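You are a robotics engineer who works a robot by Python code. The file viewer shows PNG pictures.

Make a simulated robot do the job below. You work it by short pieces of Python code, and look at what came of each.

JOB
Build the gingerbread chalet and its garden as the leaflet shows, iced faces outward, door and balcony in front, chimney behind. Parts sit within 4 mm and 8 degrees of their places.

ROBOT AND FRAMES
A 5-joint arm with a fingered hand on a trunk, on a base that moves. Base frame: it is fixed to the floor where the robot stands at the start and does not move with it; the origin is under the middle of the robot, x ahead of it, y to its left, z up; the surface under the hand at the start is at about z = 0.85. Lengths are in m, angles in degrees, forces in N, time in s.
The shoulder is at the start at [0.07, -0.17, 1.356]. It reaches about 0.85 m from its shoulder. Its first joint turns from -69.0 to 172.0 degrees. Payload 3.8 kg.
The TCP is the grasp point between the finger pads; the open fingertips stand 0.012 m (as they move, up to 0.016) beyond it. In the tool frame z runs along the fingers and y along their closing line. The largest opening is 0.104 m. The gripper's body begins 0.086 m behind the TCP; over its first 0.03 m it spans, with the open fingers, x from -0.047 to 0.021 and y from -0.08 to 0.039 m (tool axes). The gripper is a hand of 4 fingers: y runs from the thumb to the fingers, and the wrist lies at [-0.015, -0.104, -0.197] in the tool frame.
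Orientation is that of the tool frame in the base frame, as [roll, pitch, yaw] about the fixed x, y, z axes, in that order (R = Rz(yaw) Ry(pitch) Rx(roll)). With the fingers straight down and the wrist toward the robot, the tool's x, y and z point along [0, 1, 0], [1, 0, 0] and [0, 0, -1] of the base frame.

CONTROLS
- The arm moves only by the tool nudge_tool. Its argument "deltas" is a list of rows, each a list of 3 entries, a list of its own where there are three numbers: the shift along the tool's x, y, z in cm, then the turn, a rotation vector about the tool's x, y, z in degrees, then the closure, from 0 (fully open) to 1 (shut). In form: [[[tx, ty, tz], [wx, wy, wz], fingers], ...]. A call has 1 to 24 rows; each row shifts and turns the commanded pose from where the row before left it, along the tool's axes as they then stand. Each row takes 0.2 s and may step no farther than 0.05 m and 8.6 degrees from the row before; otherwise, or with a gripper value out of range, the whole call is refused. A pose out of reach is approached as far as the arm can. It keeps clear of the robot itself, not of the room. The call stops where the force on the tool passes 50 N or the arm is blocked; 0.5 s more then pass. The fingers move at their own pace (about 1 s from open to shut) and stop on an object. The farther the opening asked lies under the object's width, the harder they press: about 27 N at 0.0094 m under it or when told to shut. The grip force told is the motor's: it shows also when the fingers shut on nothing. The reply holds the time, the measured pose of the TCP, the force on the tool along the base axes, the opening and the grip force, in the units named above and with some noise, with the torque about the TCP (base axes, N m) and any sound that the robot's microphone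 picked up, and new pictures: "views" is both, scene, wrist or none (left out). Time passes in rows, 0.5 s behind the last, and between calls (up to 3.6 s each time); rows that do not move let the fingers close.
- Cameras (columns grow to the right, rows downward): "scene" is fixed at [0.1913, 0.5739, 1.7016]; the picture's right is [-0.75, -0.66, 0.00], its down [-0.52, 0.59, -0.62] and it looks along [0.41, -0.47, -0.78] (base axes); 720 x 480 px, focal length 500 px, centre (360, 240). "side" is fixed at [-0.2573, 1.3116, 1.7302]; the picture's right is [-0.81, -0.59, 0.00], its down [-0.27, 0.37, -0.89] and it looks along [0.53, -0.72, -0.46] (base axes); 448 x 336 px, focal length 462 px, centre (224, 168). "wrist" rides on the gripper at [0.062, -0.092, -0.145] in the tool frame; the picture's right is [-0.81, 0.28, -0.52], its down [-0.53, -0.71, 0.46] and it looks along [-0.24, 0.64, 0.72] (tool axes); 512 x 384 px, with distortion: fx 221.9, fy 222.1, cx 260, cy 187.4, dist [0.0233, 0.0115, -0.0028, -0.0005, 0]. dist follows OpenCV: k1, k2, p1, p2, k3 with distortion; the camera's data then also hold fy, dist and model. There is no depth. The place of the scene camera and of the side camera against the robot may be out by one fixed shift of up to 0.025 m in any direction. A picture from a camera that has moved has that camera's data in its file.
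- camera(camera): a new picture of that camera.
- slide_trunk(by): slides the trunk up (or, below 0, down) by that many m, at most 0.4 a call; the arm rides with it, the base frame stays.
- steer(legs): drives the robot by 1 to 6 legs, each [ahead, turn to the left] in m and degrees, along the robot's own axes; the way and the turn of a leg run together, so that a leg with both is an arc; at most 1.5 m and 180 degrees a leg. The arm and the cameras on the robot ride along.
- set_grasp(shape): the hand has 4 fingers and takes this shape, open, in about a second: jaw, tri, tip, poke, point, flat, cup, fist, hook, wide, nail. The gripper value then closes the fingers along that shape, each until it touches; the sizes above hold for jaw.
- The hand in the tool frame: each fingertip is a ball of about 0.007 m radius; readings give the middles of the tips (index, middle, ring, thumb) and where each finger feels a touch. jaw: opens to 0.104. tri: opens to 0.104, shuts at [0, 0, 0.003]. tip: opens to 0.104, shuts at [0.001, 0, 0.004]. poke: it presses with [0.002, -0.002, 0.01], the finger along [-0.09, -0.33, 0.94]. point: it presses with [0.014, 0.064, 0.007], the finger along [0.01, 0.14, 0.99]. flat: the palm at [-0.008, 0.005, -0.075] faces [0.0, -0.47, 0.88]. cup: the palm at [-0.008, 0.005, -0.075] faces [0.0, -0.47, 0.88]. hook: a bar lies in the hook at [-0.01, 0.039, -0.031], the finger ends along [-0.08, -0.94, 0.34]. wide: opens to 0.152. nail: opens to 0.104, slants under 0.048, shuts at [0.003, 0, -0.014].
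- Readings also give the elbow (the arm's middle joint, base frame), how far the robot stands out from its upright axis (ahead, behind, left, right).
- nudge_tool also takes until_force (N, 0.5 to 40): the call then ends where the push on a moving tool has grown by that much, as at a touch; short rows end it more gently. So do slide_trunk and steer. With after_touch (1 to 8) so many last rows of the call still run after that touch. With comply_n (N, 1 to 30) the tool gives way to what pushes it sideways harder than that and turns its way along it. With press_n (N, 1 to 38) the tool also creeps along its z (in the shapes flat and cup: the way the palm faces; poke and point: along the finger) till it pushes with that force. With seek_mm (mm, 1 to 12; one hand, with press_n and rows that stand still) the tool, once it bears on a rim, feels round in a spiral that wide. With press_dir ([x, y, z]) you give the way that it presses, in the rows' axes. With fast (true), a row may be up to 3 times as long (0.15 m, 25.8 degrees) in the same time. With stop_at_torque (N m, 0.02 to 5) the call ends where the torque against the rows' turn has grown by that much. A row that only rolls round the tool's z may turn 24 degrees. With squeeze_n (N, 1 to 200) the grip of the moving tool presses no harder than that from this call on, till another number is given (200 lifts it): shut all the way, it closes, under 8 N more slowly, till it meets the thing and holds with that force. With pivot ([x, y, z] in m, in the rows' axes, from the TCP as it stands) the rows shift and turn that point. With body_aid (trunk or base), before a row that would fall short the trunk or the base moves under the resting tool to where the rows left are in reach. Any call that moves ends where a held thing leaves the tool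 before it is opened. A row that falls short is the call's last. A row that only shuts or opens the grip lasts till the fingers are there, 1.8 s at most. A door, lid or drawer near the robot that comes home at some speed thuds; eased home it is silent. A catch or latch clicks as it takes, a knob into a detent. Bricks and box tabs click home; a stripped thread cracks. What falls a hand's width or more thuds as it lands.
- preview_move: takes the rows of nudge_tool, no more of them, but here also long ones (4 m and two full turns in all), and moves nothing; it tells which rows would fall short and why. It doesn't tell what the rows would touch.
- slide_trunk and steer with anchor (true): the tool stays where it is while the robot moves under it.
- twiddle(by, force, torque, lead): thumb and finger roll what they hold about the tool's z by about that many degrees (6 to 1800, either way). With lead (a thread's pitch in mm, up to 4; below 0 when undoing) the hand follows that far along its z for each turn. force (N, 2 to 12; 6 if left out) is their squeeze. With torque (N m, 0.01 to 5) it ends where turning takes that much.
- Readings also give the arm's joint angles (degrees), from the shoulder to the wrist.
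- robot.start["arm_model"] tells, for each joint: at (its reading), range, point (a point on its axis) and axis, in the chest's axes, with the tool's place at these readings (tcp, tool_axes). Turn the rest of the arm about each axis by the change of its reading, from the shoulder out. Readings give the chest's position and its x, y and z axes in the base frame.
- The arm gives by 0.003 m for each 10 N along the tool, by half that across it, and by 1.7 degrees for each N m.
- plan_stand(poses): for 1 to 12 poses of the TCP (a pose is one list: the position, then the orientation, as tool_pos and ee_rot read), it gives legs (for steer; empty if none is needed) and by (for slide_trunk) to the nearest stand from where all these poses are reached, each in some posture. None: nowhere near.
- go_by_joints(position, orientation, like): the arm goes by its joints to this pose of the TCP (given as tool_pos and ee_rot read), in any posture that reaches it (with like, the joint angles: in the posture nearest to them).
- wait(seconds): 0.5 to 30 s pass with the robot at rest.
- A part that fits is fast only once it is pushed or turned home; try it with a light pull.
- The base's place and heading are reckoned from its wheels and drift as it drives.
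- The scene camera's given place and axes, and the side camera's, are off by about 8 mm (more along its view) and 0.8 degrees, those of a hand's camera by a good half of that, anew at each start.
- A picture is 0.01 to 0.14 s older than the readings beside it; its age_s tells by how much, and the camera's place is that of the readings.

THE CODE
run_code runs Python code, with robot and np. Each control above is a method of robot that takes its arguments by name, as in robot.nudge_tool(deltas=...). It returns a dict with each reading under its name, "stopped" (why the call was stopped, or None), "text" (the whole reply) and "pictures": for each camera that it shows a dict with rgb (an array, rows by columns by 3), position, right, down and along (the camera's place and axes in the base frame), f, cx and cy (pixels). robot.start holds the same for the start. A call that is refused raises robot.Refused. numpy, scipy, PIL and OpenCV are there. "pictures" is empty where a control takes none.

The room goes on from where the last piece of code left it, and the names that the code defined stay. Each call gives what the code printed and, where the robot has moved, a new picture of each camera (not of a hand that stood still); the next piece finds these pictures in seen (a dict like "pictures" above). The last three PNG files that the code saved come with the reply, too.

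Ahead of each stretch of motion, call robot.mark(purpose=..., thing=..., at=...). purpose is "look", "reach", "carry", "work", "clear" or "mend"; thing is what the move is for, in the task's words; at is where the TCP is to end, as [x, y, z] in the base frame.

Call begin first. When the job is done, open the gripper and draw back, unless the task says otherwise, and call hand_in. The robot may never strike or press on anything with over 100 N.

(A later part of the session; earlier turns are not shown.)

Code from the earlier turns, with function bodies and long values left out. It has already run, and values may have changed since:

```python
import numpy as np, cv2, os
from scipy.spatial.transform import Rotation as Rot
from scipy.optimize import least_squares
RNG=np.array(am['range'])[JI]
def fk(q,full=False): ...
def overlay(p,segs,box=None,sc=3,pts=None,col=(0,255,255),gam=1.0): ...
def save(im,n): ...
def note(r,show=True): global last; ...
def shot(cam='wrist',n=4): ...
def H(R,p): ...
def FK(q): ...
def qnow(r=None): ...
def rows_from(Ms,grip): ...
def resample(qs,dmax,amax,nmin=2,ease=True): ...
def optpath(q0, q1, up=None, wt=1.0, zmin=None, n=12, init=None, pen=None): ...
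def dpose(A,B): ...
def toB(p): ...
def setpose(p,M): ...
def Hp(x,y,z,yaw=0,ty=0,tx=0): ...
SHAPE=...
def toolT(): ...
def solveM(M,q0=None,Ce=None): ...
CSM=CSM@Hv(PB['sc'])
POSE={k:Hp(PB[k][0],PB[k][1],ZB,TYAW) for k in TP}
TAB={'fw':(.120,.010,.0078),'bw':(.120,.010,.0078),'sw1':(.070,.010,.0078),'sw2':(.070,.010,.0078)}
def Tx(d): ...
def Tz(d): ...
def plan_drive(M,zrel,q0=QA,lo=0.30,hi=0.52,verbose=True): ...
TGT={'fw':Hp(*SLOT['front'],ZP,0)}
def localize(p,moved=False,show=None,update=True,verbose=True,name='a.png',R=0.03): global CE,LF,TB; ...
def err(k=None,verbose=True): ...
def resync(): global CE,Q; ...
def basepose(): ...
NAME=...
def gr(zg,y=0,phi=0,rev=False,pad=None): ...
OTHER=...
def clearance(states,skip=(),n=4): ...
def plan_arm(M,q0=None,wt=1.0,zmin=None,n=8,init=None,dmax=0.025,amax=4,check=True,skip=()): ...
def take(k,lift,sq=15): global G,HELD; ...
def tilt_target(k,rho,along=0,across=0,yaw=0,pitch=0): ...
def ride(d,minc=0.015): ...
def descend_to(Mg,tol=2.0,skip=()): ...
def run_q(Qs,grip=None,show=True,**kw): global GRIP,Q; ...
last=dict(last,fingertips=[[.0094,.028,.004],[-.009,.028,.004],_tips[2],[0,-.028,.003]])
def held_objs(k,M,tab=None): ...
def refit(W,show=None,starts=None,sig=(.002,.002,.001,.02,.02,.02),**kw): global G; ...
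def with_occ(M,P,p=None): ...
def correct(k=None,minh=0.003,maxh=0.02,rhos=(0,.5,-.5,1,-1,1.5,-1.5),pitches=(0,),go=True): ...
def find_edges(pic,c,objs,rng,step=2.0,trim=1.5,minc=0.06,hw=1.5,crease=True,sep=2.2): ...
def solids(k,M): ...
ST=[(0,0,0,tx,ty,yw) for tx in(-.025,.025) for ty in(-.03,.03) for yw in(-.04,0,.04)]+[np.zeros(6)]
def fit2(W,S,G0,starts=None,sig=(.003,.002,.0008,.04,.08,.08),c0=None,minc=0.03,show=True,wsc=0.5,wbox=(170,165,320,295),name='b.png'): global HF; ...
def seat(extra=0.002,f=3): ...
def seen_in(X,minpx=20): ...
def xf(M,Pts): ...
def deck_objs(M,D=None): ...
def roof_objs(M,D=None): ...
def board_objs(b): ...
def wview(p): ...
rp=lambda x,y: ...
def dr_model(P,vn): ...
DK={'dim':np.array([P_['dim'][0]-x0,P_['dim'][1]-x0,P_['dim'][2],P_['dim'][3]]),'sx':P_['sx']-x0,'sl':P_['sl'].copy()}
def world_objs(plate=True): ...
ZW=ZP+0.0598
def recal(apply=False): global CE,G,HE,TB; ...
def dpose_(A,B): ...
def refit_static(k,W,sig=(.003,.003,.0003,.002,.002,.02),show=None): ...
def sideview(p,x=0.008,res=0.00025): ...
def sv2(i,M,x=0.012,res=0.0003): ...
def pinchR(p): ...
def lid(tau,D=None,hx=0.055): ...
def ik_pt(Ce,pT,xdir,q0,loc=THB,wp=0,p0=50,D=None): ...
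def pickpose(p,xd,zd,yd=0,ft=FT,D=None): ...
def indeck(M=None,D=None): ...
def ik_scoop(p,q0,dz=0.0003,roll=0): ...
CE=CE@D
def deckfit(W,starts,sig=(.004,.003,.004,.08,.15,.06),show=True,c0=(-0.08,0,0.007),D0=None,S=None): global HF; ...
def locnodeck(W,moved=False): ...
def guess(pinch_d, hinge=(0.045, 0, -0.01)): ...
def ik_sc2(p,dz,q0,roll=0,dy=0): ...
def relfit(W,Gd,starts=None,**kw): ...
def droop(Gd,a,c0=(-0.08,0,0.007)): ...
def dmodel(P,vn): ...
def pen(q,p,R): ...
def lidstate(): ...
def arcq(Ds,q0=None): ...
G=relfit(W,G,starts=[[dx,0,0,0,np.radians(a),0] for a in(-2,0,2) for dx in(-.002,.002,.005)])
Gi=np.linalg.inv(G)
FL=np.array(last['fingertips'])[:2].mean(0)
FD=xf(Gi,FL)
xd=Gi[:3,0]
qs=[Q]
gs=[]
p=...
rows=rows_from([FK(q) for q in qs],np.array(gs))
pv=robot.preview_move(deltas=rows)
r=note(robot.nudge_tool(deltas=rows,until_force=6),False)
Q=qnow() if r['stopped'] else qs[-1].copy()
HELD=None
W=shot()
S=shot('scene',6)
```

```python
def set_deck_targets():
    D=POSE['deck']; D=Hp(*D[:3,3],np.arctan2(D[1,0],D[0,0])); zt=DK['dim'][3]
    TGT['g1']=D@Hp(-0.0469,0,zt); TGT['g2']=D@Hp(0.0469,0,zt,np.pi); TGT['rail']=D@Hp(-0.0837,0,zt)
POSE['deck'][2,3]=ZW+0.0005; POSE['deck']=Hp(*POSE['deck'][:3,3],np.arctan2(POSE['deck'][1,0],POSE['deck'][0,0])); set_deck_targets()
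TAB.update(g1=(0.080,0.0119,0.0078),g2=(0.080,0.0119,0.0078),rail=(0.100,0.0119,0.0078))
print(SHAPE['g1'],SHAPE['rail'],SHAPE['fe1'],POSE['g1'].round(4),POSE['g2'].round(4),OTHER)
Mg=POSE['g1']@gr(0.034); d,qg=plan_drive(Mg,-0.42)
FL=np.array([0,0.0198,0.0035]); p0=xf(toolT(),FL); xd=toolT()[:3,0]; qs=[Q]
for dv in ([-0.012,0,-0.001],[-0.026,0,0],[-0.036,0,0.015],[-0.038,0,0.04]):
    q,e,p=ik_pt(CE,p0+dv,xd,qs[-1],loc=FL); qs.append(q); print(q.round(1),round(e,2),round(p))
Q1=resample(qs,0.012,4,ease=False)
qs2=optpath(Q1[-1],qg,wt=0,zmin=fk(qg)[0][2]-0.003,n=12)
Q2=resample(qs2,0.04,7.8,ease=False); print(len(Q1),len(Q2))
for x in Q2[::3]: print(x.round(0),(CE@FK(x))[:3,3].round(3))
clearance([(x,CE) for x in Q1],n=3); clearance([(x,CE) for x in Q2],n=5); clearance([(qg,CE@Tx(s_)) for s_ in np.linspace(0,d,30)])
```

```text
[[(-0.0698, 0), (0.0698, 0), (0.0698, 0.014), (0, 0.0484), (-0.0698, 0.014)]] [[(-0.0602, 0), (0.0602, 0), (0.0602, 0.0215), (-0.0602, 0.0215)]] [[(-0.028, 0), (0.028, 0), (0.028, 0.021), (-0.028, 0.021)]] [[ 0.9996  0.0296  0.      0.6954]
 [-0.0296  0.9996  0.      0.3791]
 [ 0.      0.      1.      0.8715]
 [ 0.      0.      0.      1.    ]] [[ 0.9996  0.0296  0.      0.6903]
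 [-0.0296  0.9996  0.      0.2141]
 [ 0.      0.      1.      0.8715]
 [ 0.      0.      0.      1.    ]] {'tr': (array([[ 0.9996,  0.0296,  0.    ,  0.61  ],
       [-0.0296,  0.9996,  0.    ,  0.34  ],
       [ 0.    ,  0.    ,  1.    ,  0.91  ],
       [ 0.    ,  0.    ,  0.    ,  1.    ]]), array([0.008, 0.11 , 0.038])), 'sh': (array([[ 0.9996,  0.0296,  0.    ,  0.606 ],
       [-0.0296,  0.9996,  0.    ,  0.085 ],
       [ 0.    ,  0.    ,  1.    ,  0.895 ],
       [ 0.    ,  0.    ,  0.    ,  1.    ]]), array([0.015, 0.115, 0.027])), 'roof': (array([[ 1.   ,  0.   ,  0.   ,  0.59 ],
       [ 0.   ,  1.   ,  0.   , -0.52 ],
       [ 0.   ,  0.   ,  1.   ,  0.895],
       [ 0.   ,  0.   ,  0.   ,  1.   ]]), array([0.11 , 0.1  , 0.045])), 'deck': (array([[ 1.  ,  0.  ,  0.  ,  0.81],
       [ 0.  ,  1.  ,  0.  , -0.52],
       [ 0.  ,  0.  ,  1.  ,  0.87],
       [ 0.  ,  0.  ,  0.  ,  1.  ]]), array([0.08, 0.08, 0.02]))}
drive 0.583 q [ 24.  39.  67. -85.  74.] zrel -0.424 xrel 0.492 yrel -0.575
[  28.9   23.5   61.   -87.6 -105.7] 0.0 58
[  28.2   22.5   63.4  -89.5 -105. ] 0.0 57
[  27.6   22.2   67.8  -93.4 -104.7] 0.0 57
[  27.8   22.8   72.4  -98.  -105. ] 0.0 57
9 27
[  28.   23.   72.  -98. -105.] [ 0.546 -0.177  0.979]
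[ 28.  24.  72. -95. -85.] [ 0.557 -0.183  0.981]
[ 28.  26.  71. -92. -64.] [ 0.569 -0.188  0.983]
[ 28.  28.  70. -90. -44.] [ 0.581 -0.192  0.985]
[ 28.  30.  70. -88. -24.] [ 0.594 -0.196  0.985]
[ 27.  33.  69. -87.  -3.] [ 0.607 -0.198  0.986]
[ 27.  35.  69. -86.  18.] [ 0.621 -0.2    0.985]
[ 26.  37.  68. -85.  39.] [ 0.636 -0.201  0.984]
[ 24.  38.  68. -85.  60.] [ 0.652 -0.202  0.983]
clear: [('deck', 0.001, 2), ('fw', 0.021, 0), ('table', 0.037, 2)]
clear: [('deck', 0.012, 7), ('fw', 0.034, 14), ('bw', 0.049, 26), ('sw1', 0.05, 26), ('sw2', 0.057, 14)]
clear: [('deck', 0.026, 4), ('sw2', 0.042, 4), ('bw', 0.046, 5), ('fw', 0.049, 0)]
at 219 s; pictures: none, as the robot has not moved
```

```python
d,qg=plan_drive(Mg,-0.405)
qs=[Q]
for dv in ([-0.012,0,-0.001],[-0.027,0,0],[-0.038,0,0.018],[-0.04,0,0.045],[-0.035,0,0.068]):
    q,e,p=ik_pt(CE,p0+dv,xd,qs[-1],loc=FL); qs.append(q)
Q1=resample(qs,0.016,5,ease=False)
qs2=optpath(Q1[-1],qg,wt=0,zmin=fk(qg)[0][2]-0.002,n=12); Q2=resample(qs2,0.045,8.45,ease=False); print(len(Q1),len(Q2))
assert clearance([(x,CE) for x in Q2],n=3)>0.02
robot.mark(purpose='clear',thing='upper floor',at=toB((CE@FK(Q1[-1]))[:3,3])); run_q(Q1,0.70,until_force=6) if False else run_q(Q1,0.70)
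robot.mark(purpose='reach',thing=NAME['g1'],at=toB(Mg[:3,3]))
if len(Q2)>25: Q2=resample(qs2,0.045,8.45,nmin=2,ease=False); Q2=Q2[np.round(np.linspace(0,len(Q2)-1,len(Q2))).astype(int)]
def run_long(Qs,grip=None,**kw):
    n=len(Qs)-1
    if n<=24: return run_q(Qs,grip,**kw)
    h=n//2; run_q(Qs[:h+1],grip,**kw); Qs=Qs[h:].copy(); Qs[0]=Q; return run_q(Qs,grip,**kw)
from scipy.interpolate import CubicSpline
def even(qs,n):
    Qd=resample(qs,0.004,0.8,ease=False); return Qd[np.round(np.linspace(0,len(Qd)-1,n+1)).astype(int)] if False else CubicSpline(np.linspace(0,1,len(Qd)),Qd)(np.linspace(0,1,n+1))
qs2[0]=Q; Q2=even(qs2,24); print(np.abs(np.array([r[1] for r in rows_from([FK(x) for x in Q2],0)])).max(), max(np.linalg.norm(r[1]) for r in rows_from([FK(x) for x in Q2],0)))
run_q(Q2,0.62)
W=shot(); localize(W); Dm=refit_static('deck',W,sig=(.002,.002,.002,.01,.01,.02),show=(None,2.2)); print(dpose(TGT['deck'],Dm))
```

```text
drive 0.575 q [ 26.  40.  68. -88.  73.] zrel -0.402 xrel 0.500 yrel -0.575
10 25
clear: [('deck', 0.038, 5), ('fw', 0.058, 12), ('bw', 0.069, 24)]
arm 9 rows; joints-cmd [-0.1 -0.  -0.1  0.2 -0.1] F [0.2, -0.6, -0.6] gap 0.0308 
6.5989 7.640253427079497
arm 24 rows; joints-cmd [ 0.1  0.1 -0.2  0.1  0.1] F [0.3, 0.8, 0.1] gap 0.0391 
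loc d [-1.5 -0.2 -0.9 -1.3  0.2 -1.1] sd [0.  0.  0.1 0.3 0.5 0.2] n 983 res 0.18 inl 0.86 | vs plan [-0.24  1.13 -1.98  0.04  0.01 -0.  ] tcp [ 0.6626 -0.1939  1.0041]
deck moved [ 0.1 -0.1  0.2 -4.2 -5.5  0. ] sd [0.  0.  0.1 2.3 1.4 0.5] n 615 res 0.14
[-0.83  0.77  0.65 -0.24 -0.31 -0.87]
at 226 s; pictures: scene, wrist, side, c.png
```

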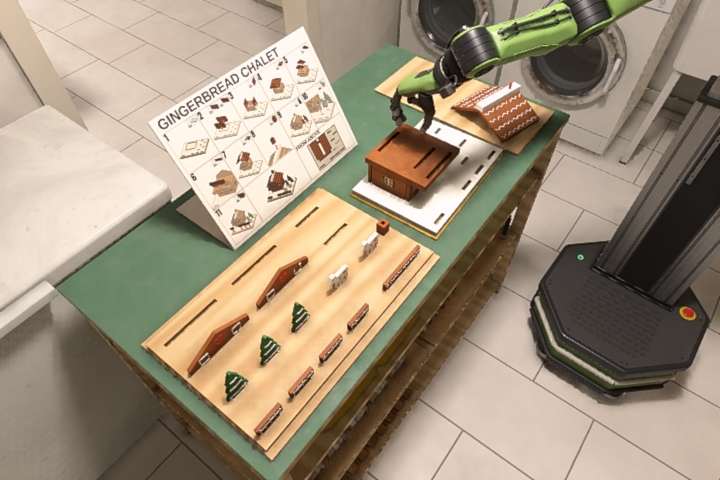

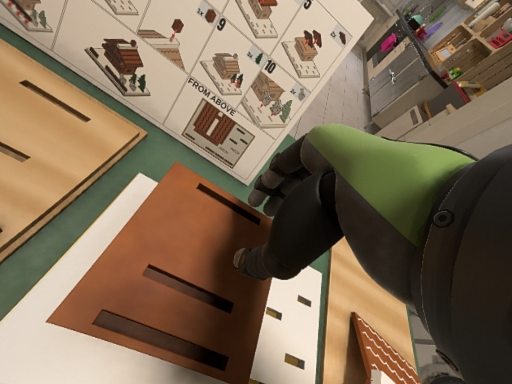

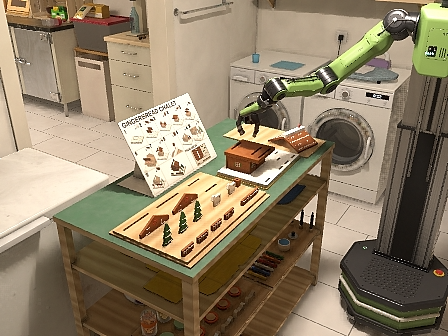

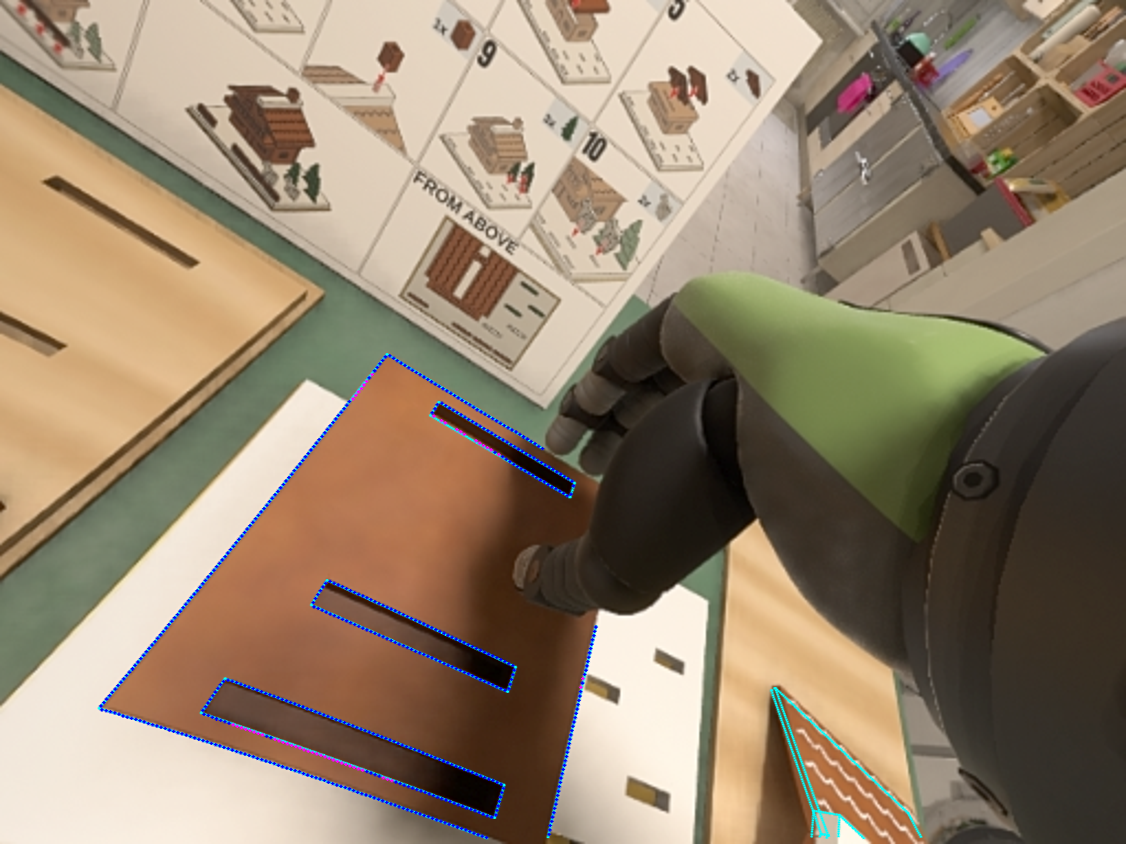

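```python
def approach(Mg,minh=0.03,skip=(),q0=None,tol=1.0):
    e=dpose(toolT(),Mg); print('off',e)
    if np.abs(e[:2]).max()<tol and np.abs(e[3:]).max()<0.8: return
    Qs,dz=plan_arm(Mg,q0,dmax=0.02,amax=4,skip=skip); assert dz<-minh and plan_arm.c>0.008,(dz,plan_arm.c)
    run_q(Qs)
d=(np.linalg.inv(CE)@Mg)[0,3]-fk(Q)[0][0]
W=ride(d); POSE['g1']=refit_static('g1',W,show=(None,2.2)); Mg=POSE['g1']@gr(0.034); print(dpose(toolT(),Mg)); print(solveM(Mg))
```

```text
clear: [('deck', 0.048, 3), ('tr', 0.062, 20), ('sw2', 0.064, 3), ('bw', 0.066, 3)]
drove [ 0.589 -0.001] -0.3  
coarse [126.3169  -0.003   -0.009    0.0075] of 341
loc d [-3.4 -7.4 -0.8 -1.8  0.2  6.2] sd [0.2 0.1 0.3 0.7 1.6 0.4] n 215 res 0.12 inl 0.96 | vs plan [-5.52 -7.57  0.55 -0.1   0.02  0.45] tcp [0.6944 0.3838 1.0043]
base [ 0.093 -0.083  1.406 86.829]
g1 moved [-0.1  0.   0.1 -0.1 -0.  -0.7] sd [0.1 0.1 0.2 1.7 1.8 1.5] n 97 res 0.12
[  2.07  -4.78 -98.63  -0.03  -0.04  -0.09]
(array([ 24.8237,  39.5305,  66.9335, -85.6654,  73.3546]), np.float64(-0.08545366311989999))
at 229 s; pictures: scene, wrist, side, c.png
```

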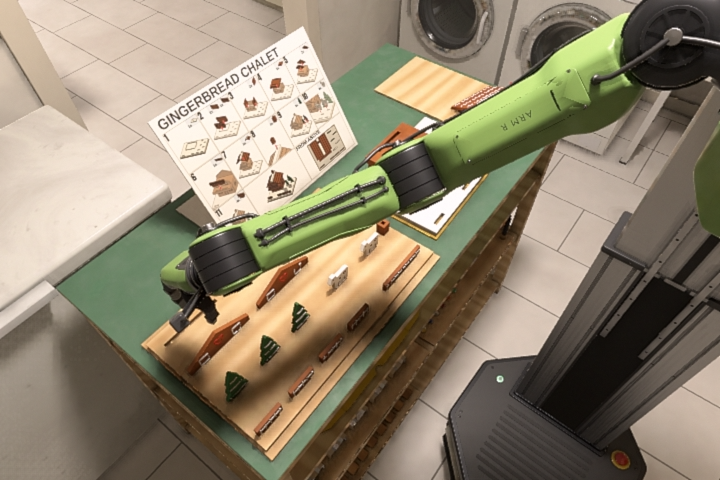

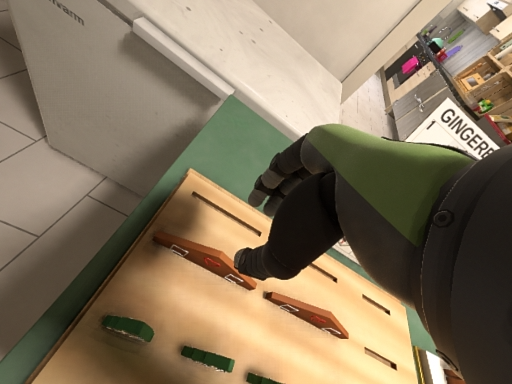

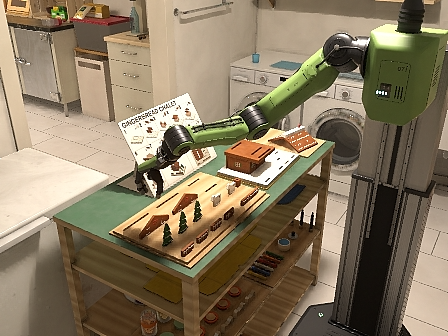

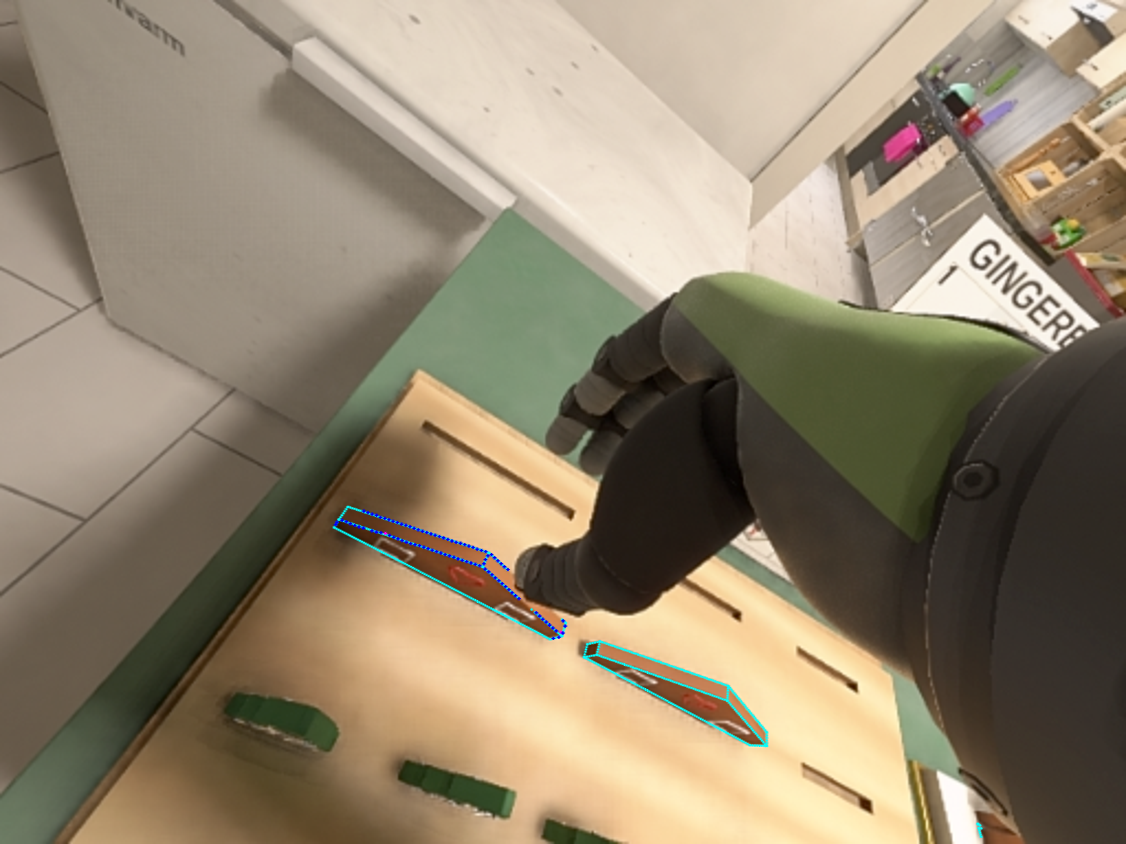

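```python
approach(Mg); W=descend_to(Mg,skip=('g1',)); Wg1=W
take('g1',0.125,sq=7)
W=shot(); localize(W); G=fit2(W,None,G,starts=ST,wbox=(140,150,350,320))
d,qp=plan_drive(TGT['g1']@np.linalg.inv(G),-0.42); print(toolT()[:3,3],basepose())
```

```text
off [  2.07  -4.78 -98.63  -0.03  -0.04  -0.09]
target q [ 25.  40.  67. -86.  73.] zrel -0.414 dz -0.0855 rows 3
clear: [('tr', 0.057, 3), ('g1', 0.064, 3), ('g2', 0.105, 3), ('table', 0.11, 3)]
arm 3 rows; joints-cmd [-0.2 -0.   0.2 -0.   0. ] F [0.8, -0.3, 0.0] gap 0.0391 
loc d [-0.1  0.2 -0.2 -0.3  0.4  1.1] sd [0.2 0.1 0.3 0.6 1.6 0.5] n 196 res 0.12 inl 0.93 | vs plan [-0.78  0.57 -0.69 -0.06 -0.11  0.09] tcp [0.6957 0.3796 0.9904]
to grasp [  0.78  -0.57 -84.76   0.06   0.11  -0.09]
clear: [('tr', 0.014, 5), ('table', 0.025, 5), ('g2', 0.064, 5), ('fe2', 0.115, 5)]
trunk -0.0848 F [-0.7, 0.4, -0.2] M [0.0, 0.02, 0.0] gap 0.0391 up left 0.165  
loc d [ 0.6 -0.7 -0.5 -0.5 -0.1 -0.2] sd [0.1 0.1 0.2 1.3 1.7 0.6] n 161 res 0.12 inl 0.96 | vs plan [ 0.46  0.08  1.08  0.07 -0.04 -0.02] tcp [0.6962 0.3797 0.9067]
at grasp [ 0.31 -0.66 -1.08 -0.    0.15 -0.06]
grip 1.0 gap 0.0022 Fg 7.2 F [0.31, 0.04, 0.24] M [0.02, -0.03, -0.05] touch [[0.0098, 0.0, 0.0053], [-0.0093, -0.0001, 0.0034], None, [0.0013, -0.0078, 0.0031]]  
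trunk 0.1250 F [0.7, -0.1, -0.2] M [0.02, 0.01, 0.02] gap 0.0017 up left 0.04  
touch [[0.009, -0.0017, 0.0041], [-0.0091, 0.0018, 0.0044], None, [-0.0005, -0.0074, 0.0033]]
loc d [-0.5  0.5  0.1 -0.6  0.7 -0.7] sd [0.3 0.4 0.7 1.  1.8 0.5] n 136 res 0.13 inl 0.96 | vs plan [ 0.19  0.4  -1.14 -0.05  0.15 -0.01] tcp [0.6964 0.3801 1.0306]
held d [ -0.5   0.5   1.7  13.8 -71.4 -16.4] sd [0.1 0.1 0.2 3.  3.  1.8] ['W n176 res0.55']
drive -0.575 q [ 25.  35.  70. -89.  72.] zrel -0.425 xrel 0.508 yrel -0.529
[0.6964 0.3801 1.0306] [ 0.092 -0.081  1.448 86.734]
at 236 s; pictures: scene, wrist, side, b.png
```

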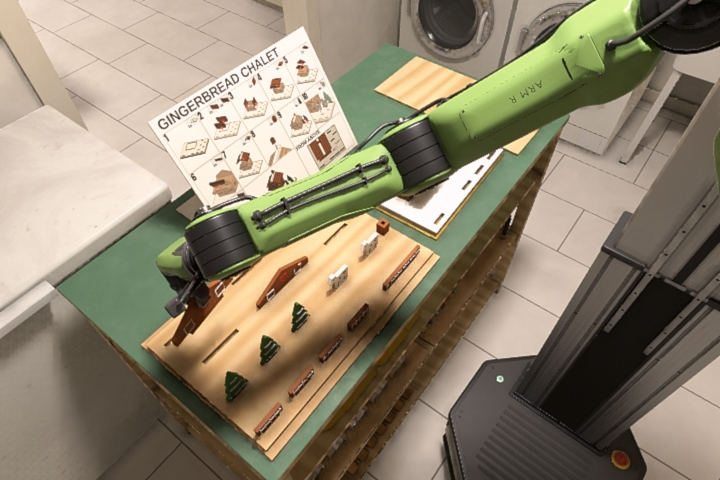

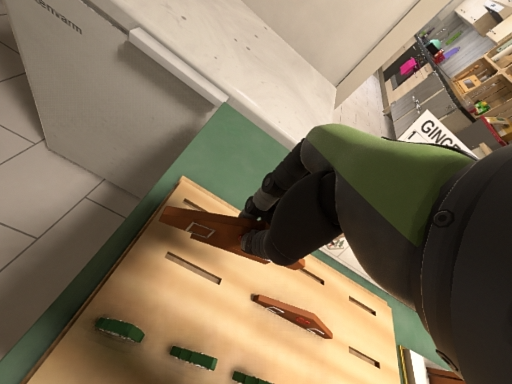

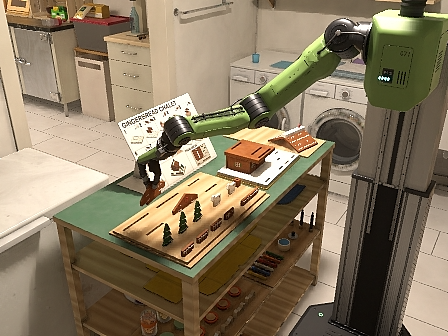

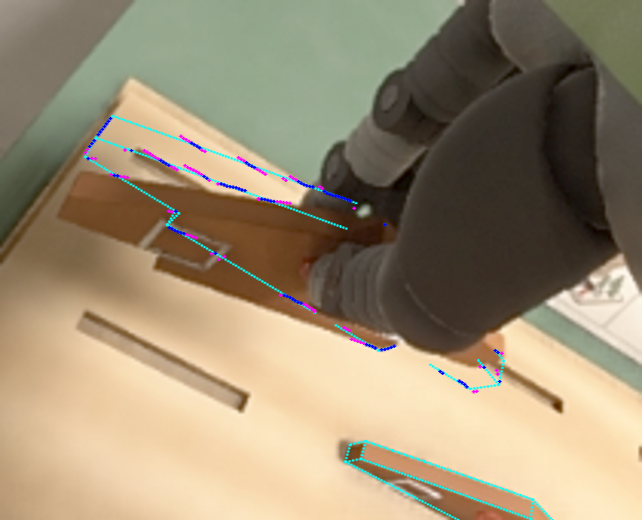

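```python
print(ST,last['fingertips'])
G0=np.linalg.inv(Wg1['MT'])@POSE['g1']
def starts(yaws=(0,),tilts=(0,),rolls=(0,)): return [[0,0,0,np.radians(r_),np.radians(t),np.radians(y)] for y in yaws for t in tilts for r_ in rolls]
G=fit2(W,None,G0,starts=starts((6,9,12,15),(-6,0,6)),sig=(.003,.002,.0008,.04,.12,.25),wbox=(140,150,350,320))
print(dpose(toolT()@G0,toolT()@G))
```

```text
[(0, 0, 0, -0.025, -0.03, -0.04), (0, 0, 0, -0.025, -0.03, 0), (0, 0, 0, -0.025, -0.03, 0.04), (0, 0, 0, -0.025, 0.03, -0.04), (0, 0, 0, -0.025, 0.03, 0), (0, 0, 0, -0.025, 0.03, 0.04), (0, 0, 0, 0.025, -0.03, -0.04), (0, 0, 0, 0.025, -0.03, 0), (0, 0, 0, 0.025, -0.03, 0.04), (0, 0, 0, 0.025, 0.03, -0.04), (0, 0, 0, 0.025, 0.03, 0), (0, 0, 0, 0.025, 0.03, 0.04), array([0., 0., 0., 0., 0., 0.])] [[0.0101, 0.0038, 0.0051], [-0.0087, 0.0065, 0.0037], [-0.0247, -0.0041, -0.0649], [0.0004, -0.014, 0.0029]]
held d [ -2.8   0.6   0.3 -11.3  19.8 163.7] sd [ 0.3  0.6  0.6 10.6  4.6  4.4] ['W n291 res0.23']
[-3.34  0.11  0.33 -0.59  1.16  9.38]
at 236 s; pictures: b.png
```

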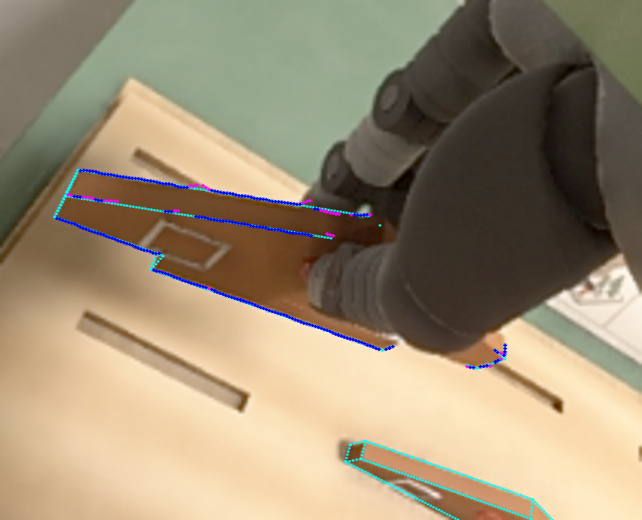

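```python
d,qp=plan_drive(TGT['g1']@np.linalg.inv(G),-0.43)
W=ride(d); S=shot('scene',6)
POSE['deck']=refit_static('deck',W,sig=(.002,.002,.0003,.002,.002,.02)); set_deck_targets()
G=fit2(W,S,G,starts=starts((-4,0,4),(-3,3)),wbox=(140,150,350,320)); err(); print(solveM(TGT['g1']@np.linalg.inv(G)))
```

```text
drive -0.507 q [ 12.  39.  84. -97.  89.] zrel -0.433 xrel 0.440 yrel -0.531
clear: [('deck', 0.04, 23), ('sw2', 0.056, 23), ('g2', 0.064, 7), ('bw', 0.066, 21)]
drove [-0.518 -0.005] -0.1  
coarse [343.7257  -0.0075   0.009    0.015 ] of 713
loc d [-7.  10.7 -1.5 -0.7  0.8  9.5] sd [0.1 0.2 0.3 0.5 0.9 0.4] n 690 res 0.26 inl 0.66 | vs plan [-6.07 10.61 -1.16  0.05 -0.09  0.51] tcp [ 0.667  -0.1281  1.0306]
base [ 0.066 -0.595  1.446 87.239]
deck moved [ 0.  -0.6 -0.3  2.4 -1.   0.7] sd [0.  0.1 0.1 1.2 1.6 0.8] n 393 res 0.22
held d [  0.8  -0.   -0.7  -6.    6.9 -38.2] sd [0.2 0.1 0.3 5.3 2.6 2.4] ['W n316 res0.27', 'S n73 res0.32']
tab bottom vs slot mm (across,along,up) [47.37 51.23 38.46] rot deg [-1.03  1.55  6.69]
(array([ 11.0848,  39.3349,  84.7088, -95.6859,  87.7555]), np.float64(-0.031447408581415315))
at 240 s; pictures: scene, wrist, side, b.png
```

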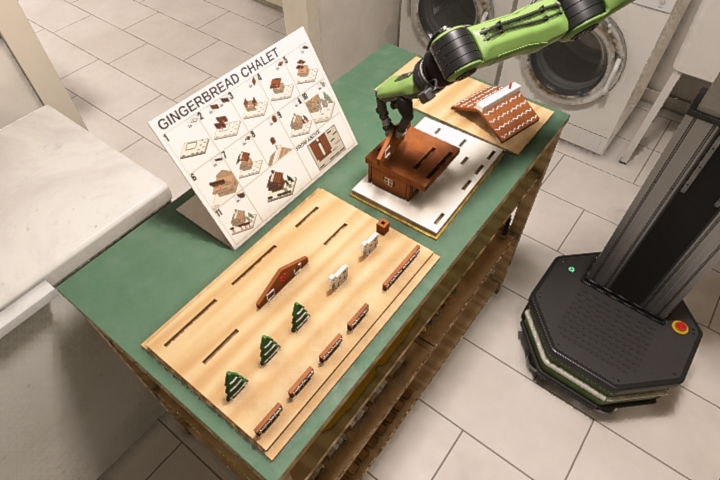

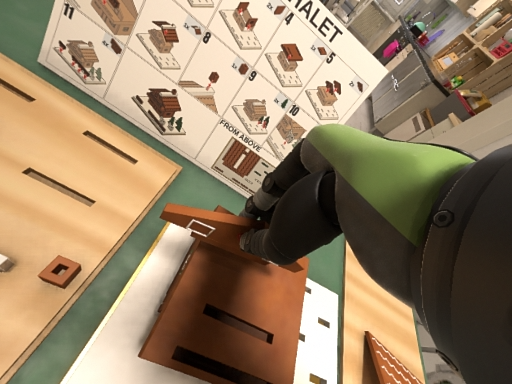

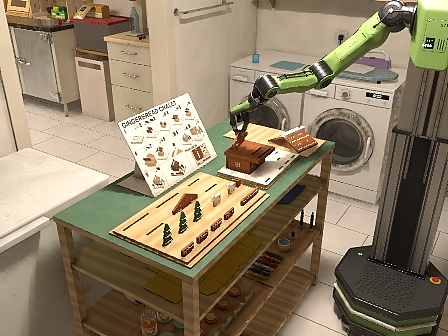

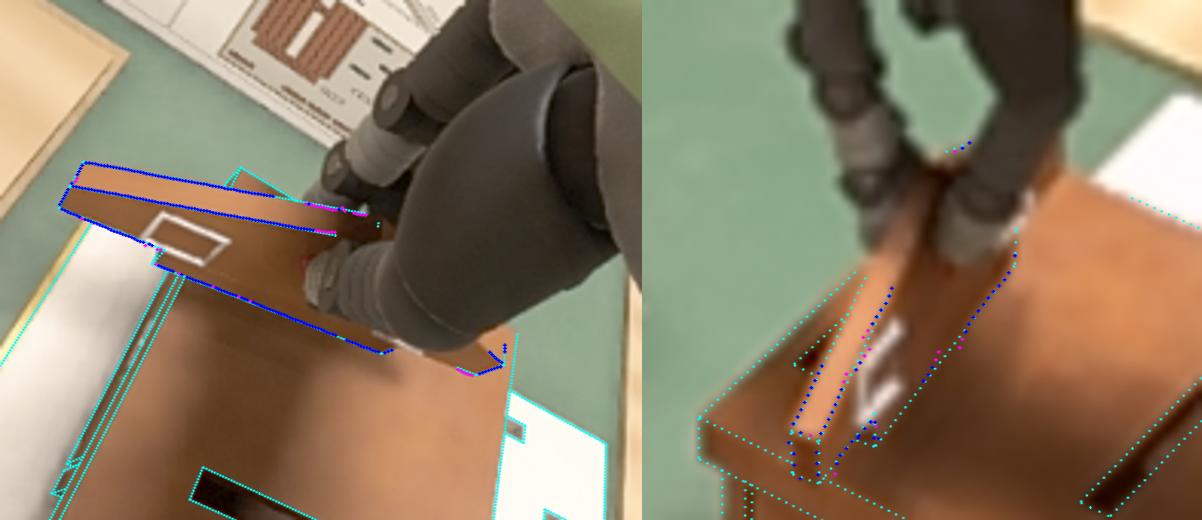

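```python
def look(k=None,st=None,wbox=(140,150,350,320),deck=True,useS=True,**kw):
    global G,W,S
    W=shot(); localize(W); S=shot('scene',6) if useS else None
    G=fit2(W,S,G,starts=st or starts((-2.5,0,2.5),(-2,2)),wbox=wbox,**kw); return err()
Qs,dz=plan_arm(TGT['g1']@np.linalg.inv(G),dmax=0.018,amax=3); assert plan_arm.c>0.01
run_q(Qs); look(); print(solveM(TGT['g1']@np.linalg.inv(G)))
```

```text
target q [ 11.  39.  85. -96.  88.] zrel -0.434 dz -0.0314 rows 7
clear: [('deck', 0.019, 7), ('fw', 0.035, 7), ('sw2', 0.04, 5), ('sw1', 0.042, 7)]
arm 7 rows; joints-cmd [ 0.2 -0.  -0.3  0.1 -0.4] F [-0.7, -0.5, 0.2] gap 0.001 
loc d [ 1.   0.4 -0.5 -0.1  0.3 -0.6] sd [0.1 0.  0.1 0.3 0.5 0.2] n 1045 res 0.25 inl 0.83 | vs plan [ 0.69  1.74  0.52 -0.12  0.09  0.14] tcp [ 0.6183 -0.1781  1.0123]
held d [ 0.2 -0.7 -0.1 23.6 18.5  5.6] sd [0.3 0.3 0.5 2.8 3.6 1.4] ['W n241 res0.16', 'S n69 res0.30']
tab bottom vs slot mm (across,along,up) [-0.04  2.   20.  ] rot deg [1.23 1.15 0.46]
(array([  12.6351,   40.8811,   88.5489, -101.813 ,   85.8957]), np.float64(-0.06522076153649559))
at 241 s; pictures: scene, wrist, side, b.png
```

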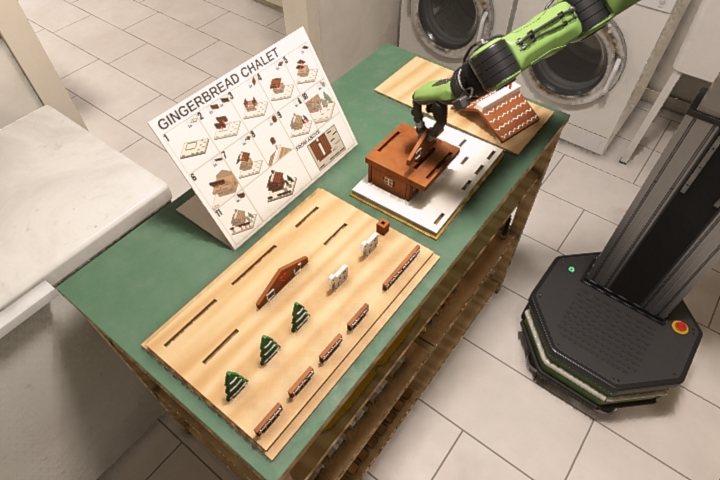

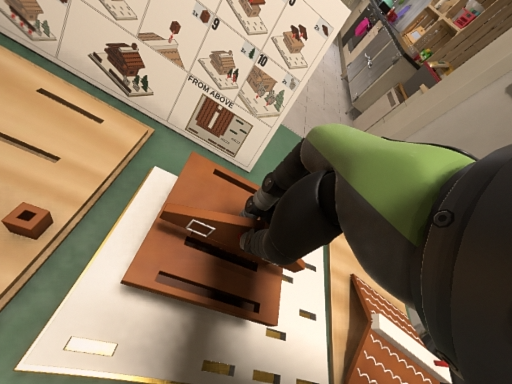

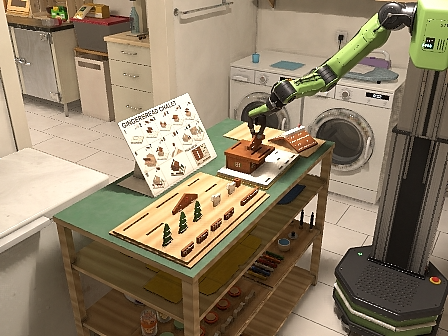

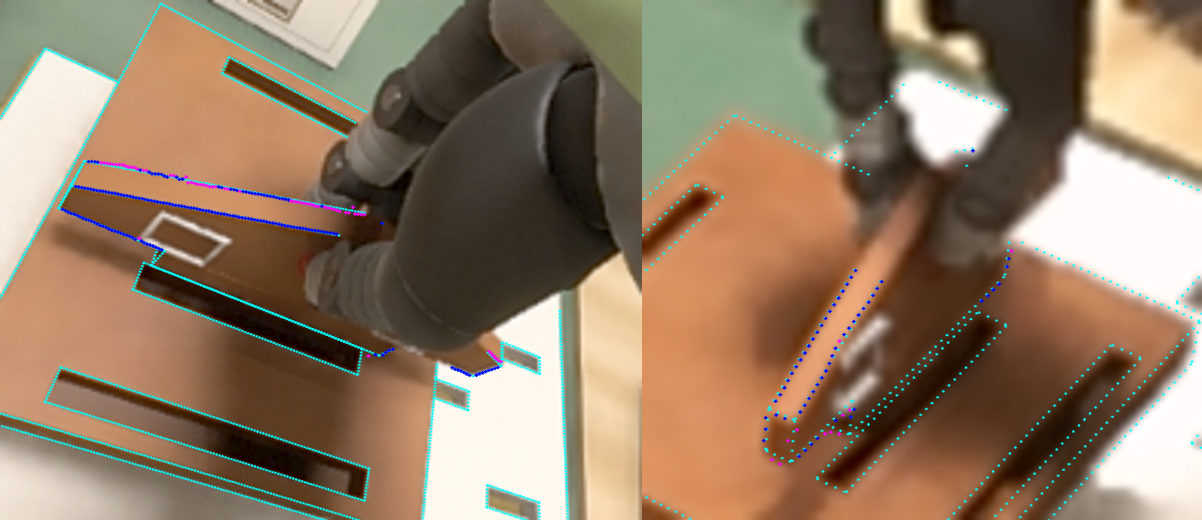

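```python
def slide_in(k=None,h=0.005,rmax=2.0,pmax=2.5,go=True,wr=1.0):
    # arm-only move that brings the tab's bottom to h above the slot, centred and square in yaw, using small roll/pitch freedom
    k=k or HELD; Ti=np.linalg.inv(TGT[k]); tb=np.array([0,0,-TAB[k][1]])
    def st(q): D=Ti@CE@FK(q)@G; return xf(D,tb),np.degrees(Rot.from_matrix(D[:3,:3]).as_rotvec())
    def f(q):
        p,r=st(q); return np.r_[p[:2]*1e4,(p[2]-h)*1e3*0.5,r[0]*wr,r[1]*0.6,r[2]*8]
    r=least_squares(f,Q,bounds=(RNG[:,0]+.5,RNG[:,1]-.5)); p,rr=st(r.x); print('slide_in ->',(p*1000).round(1),rr.round(2),r.x.round(1))
    ok=abs(rr[0])<rmax and abs(rr[1])<pmax and p[2]-abs(np.radians(rr[0]))*TAB[k][0]/2>0.002
    if go:
        assert ok; run_q(resample([Q,r.x],0.01,2.5))
    return r.x
slide_in(h=0.006); look()
```

```text
slide_in -> [ 0.  -0.   6.2] [0.44 2.23 0.  ] [ 11.9  38.4  81.4 -94.1  87. ]
arm 4 rows; joints-cmd [-0.2  0.1  0.2  0.2  0.2] F [0.0, 0.5, -0.2] gap 0.001 
loc d [ 0.1  0.  -0.3  0.8  1.7 -0.4] sd [0.1 0.  0.1 0.3 0.4 0.2] n 1076 res 0.23 inl 0.78 | vs plan [ 0.27 -0.43 -0.24  0.18 -0.05 -0.07] tcp [ 0.6195 -0.1799  0.9982]
held d [ -0.3   1.2  -0.2 -31.7 -26.7  -9.5] sd [0.2 0.1 0.4 5.8 2.8 2.6] ['W n323 res0.38', 'S n57 res0.37']
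tab bottom vs slot mm (across,along,up) [ 1.28 -0.56  5.72] rot deg [-1.21  0.66 -0.58]
at 243 s; pictures: scene, wrist, side, b.png
```

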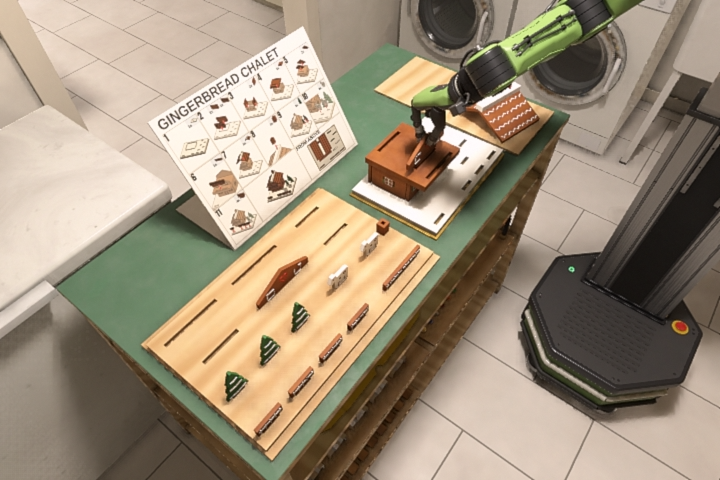

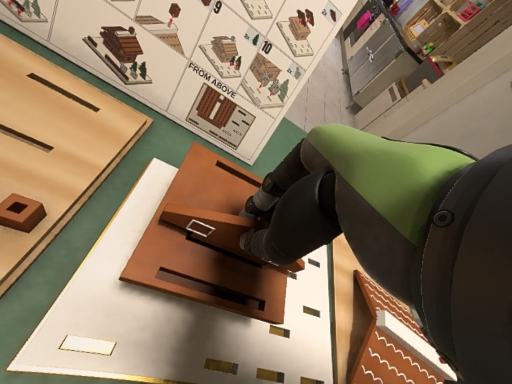

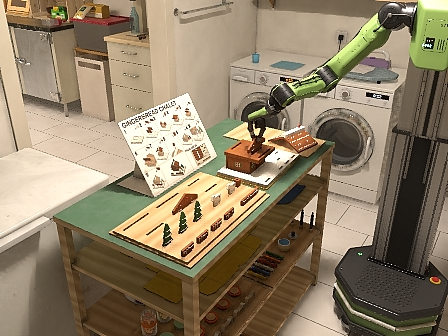

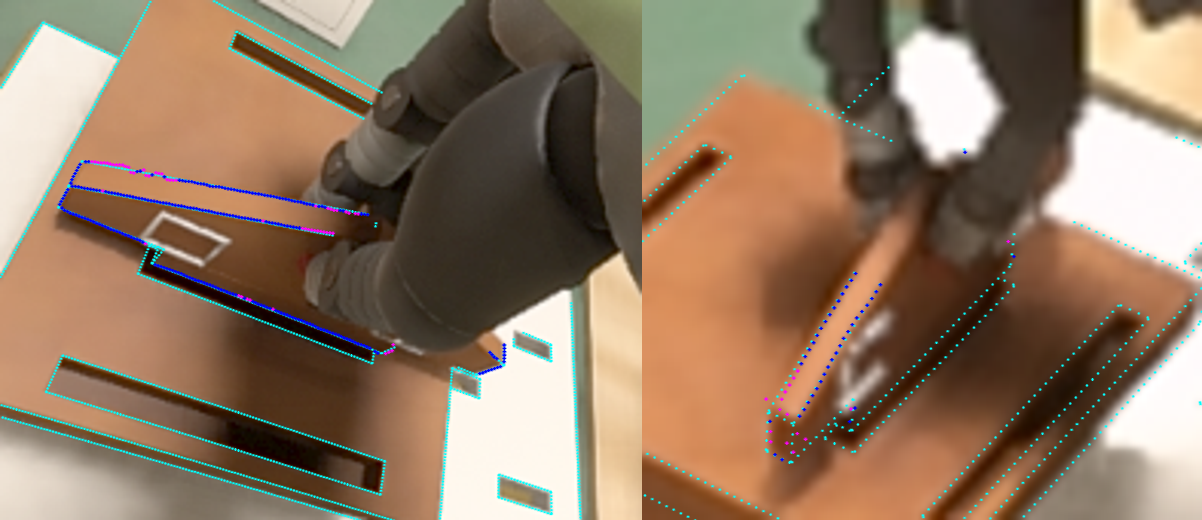

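```python
slide_in(h=0.004,wr=0.5); W=seat(0.002,3); print(last.get('touch')); look()
```

```text
slide_in -> [ 0. -0.  4.] [0.07 0.09 0.  ] [ 10.2  38.7  83.  -92.8  88.4]
arm 3 rows; joints-cmd [ 0.2 -0.1  0.1 -0.5 -0.1] F [0.1, -0.5, -0.2] gap 0.001 
trunk -0.0179 F [0.3, -0.2, 1.5] M [0.0, -0.02, 0.01] gap 0.0014 up left 0.055 STOP after -0.0164: the force on the tool changed by as much as was asked; the c 
loc d [-0.3 -0.1  0.   0.5  3.1  0.6] sd [0.  0.  0.1 0.3 0.4 0.2] n 1022 res 0.24 inl 0.83 | vs plan [-0.56  0.58  1.92 -0.21  0.24 -0.11] tcp [ 0.6172 -0.1798  0.982 ]
tab bottom vs slot mm (across,along,up) [ -0.76   0.4  -10.46] rot deg [-0.15  0.33 -0.11]
[[0.0093, -0.0013, 0.0059], [-0.0094, 0.0017, 0.0039], None, [0.0002, -0.0066, 0.0029]]
loc d [-0.   0.   0.1  0.5  3.1  0. ] sd [0.  0.  0.1 0.3 0.4 0.2] n 1023 res 0.24 inl 0.83 | vs plan [-0.    0.    0.01  0.    0.    0.  ] tcp [ 0.6171 -0.1798  0.982 ]
held d [  0.5   0.4  -0.4 -25.3   3.   -5.2] sd [0.2 0.2 0.4 7.6 2.9 3.3] ['W n251 res0.27', 'S n55 res0.53']
tab bottom vs slot mm (across,along,up) [ -0.44  -0.42 -10.83] rot deg [-1.6  0.5 -0.4]
at 246 s; pictures: scene, wrist, side, b.png
```

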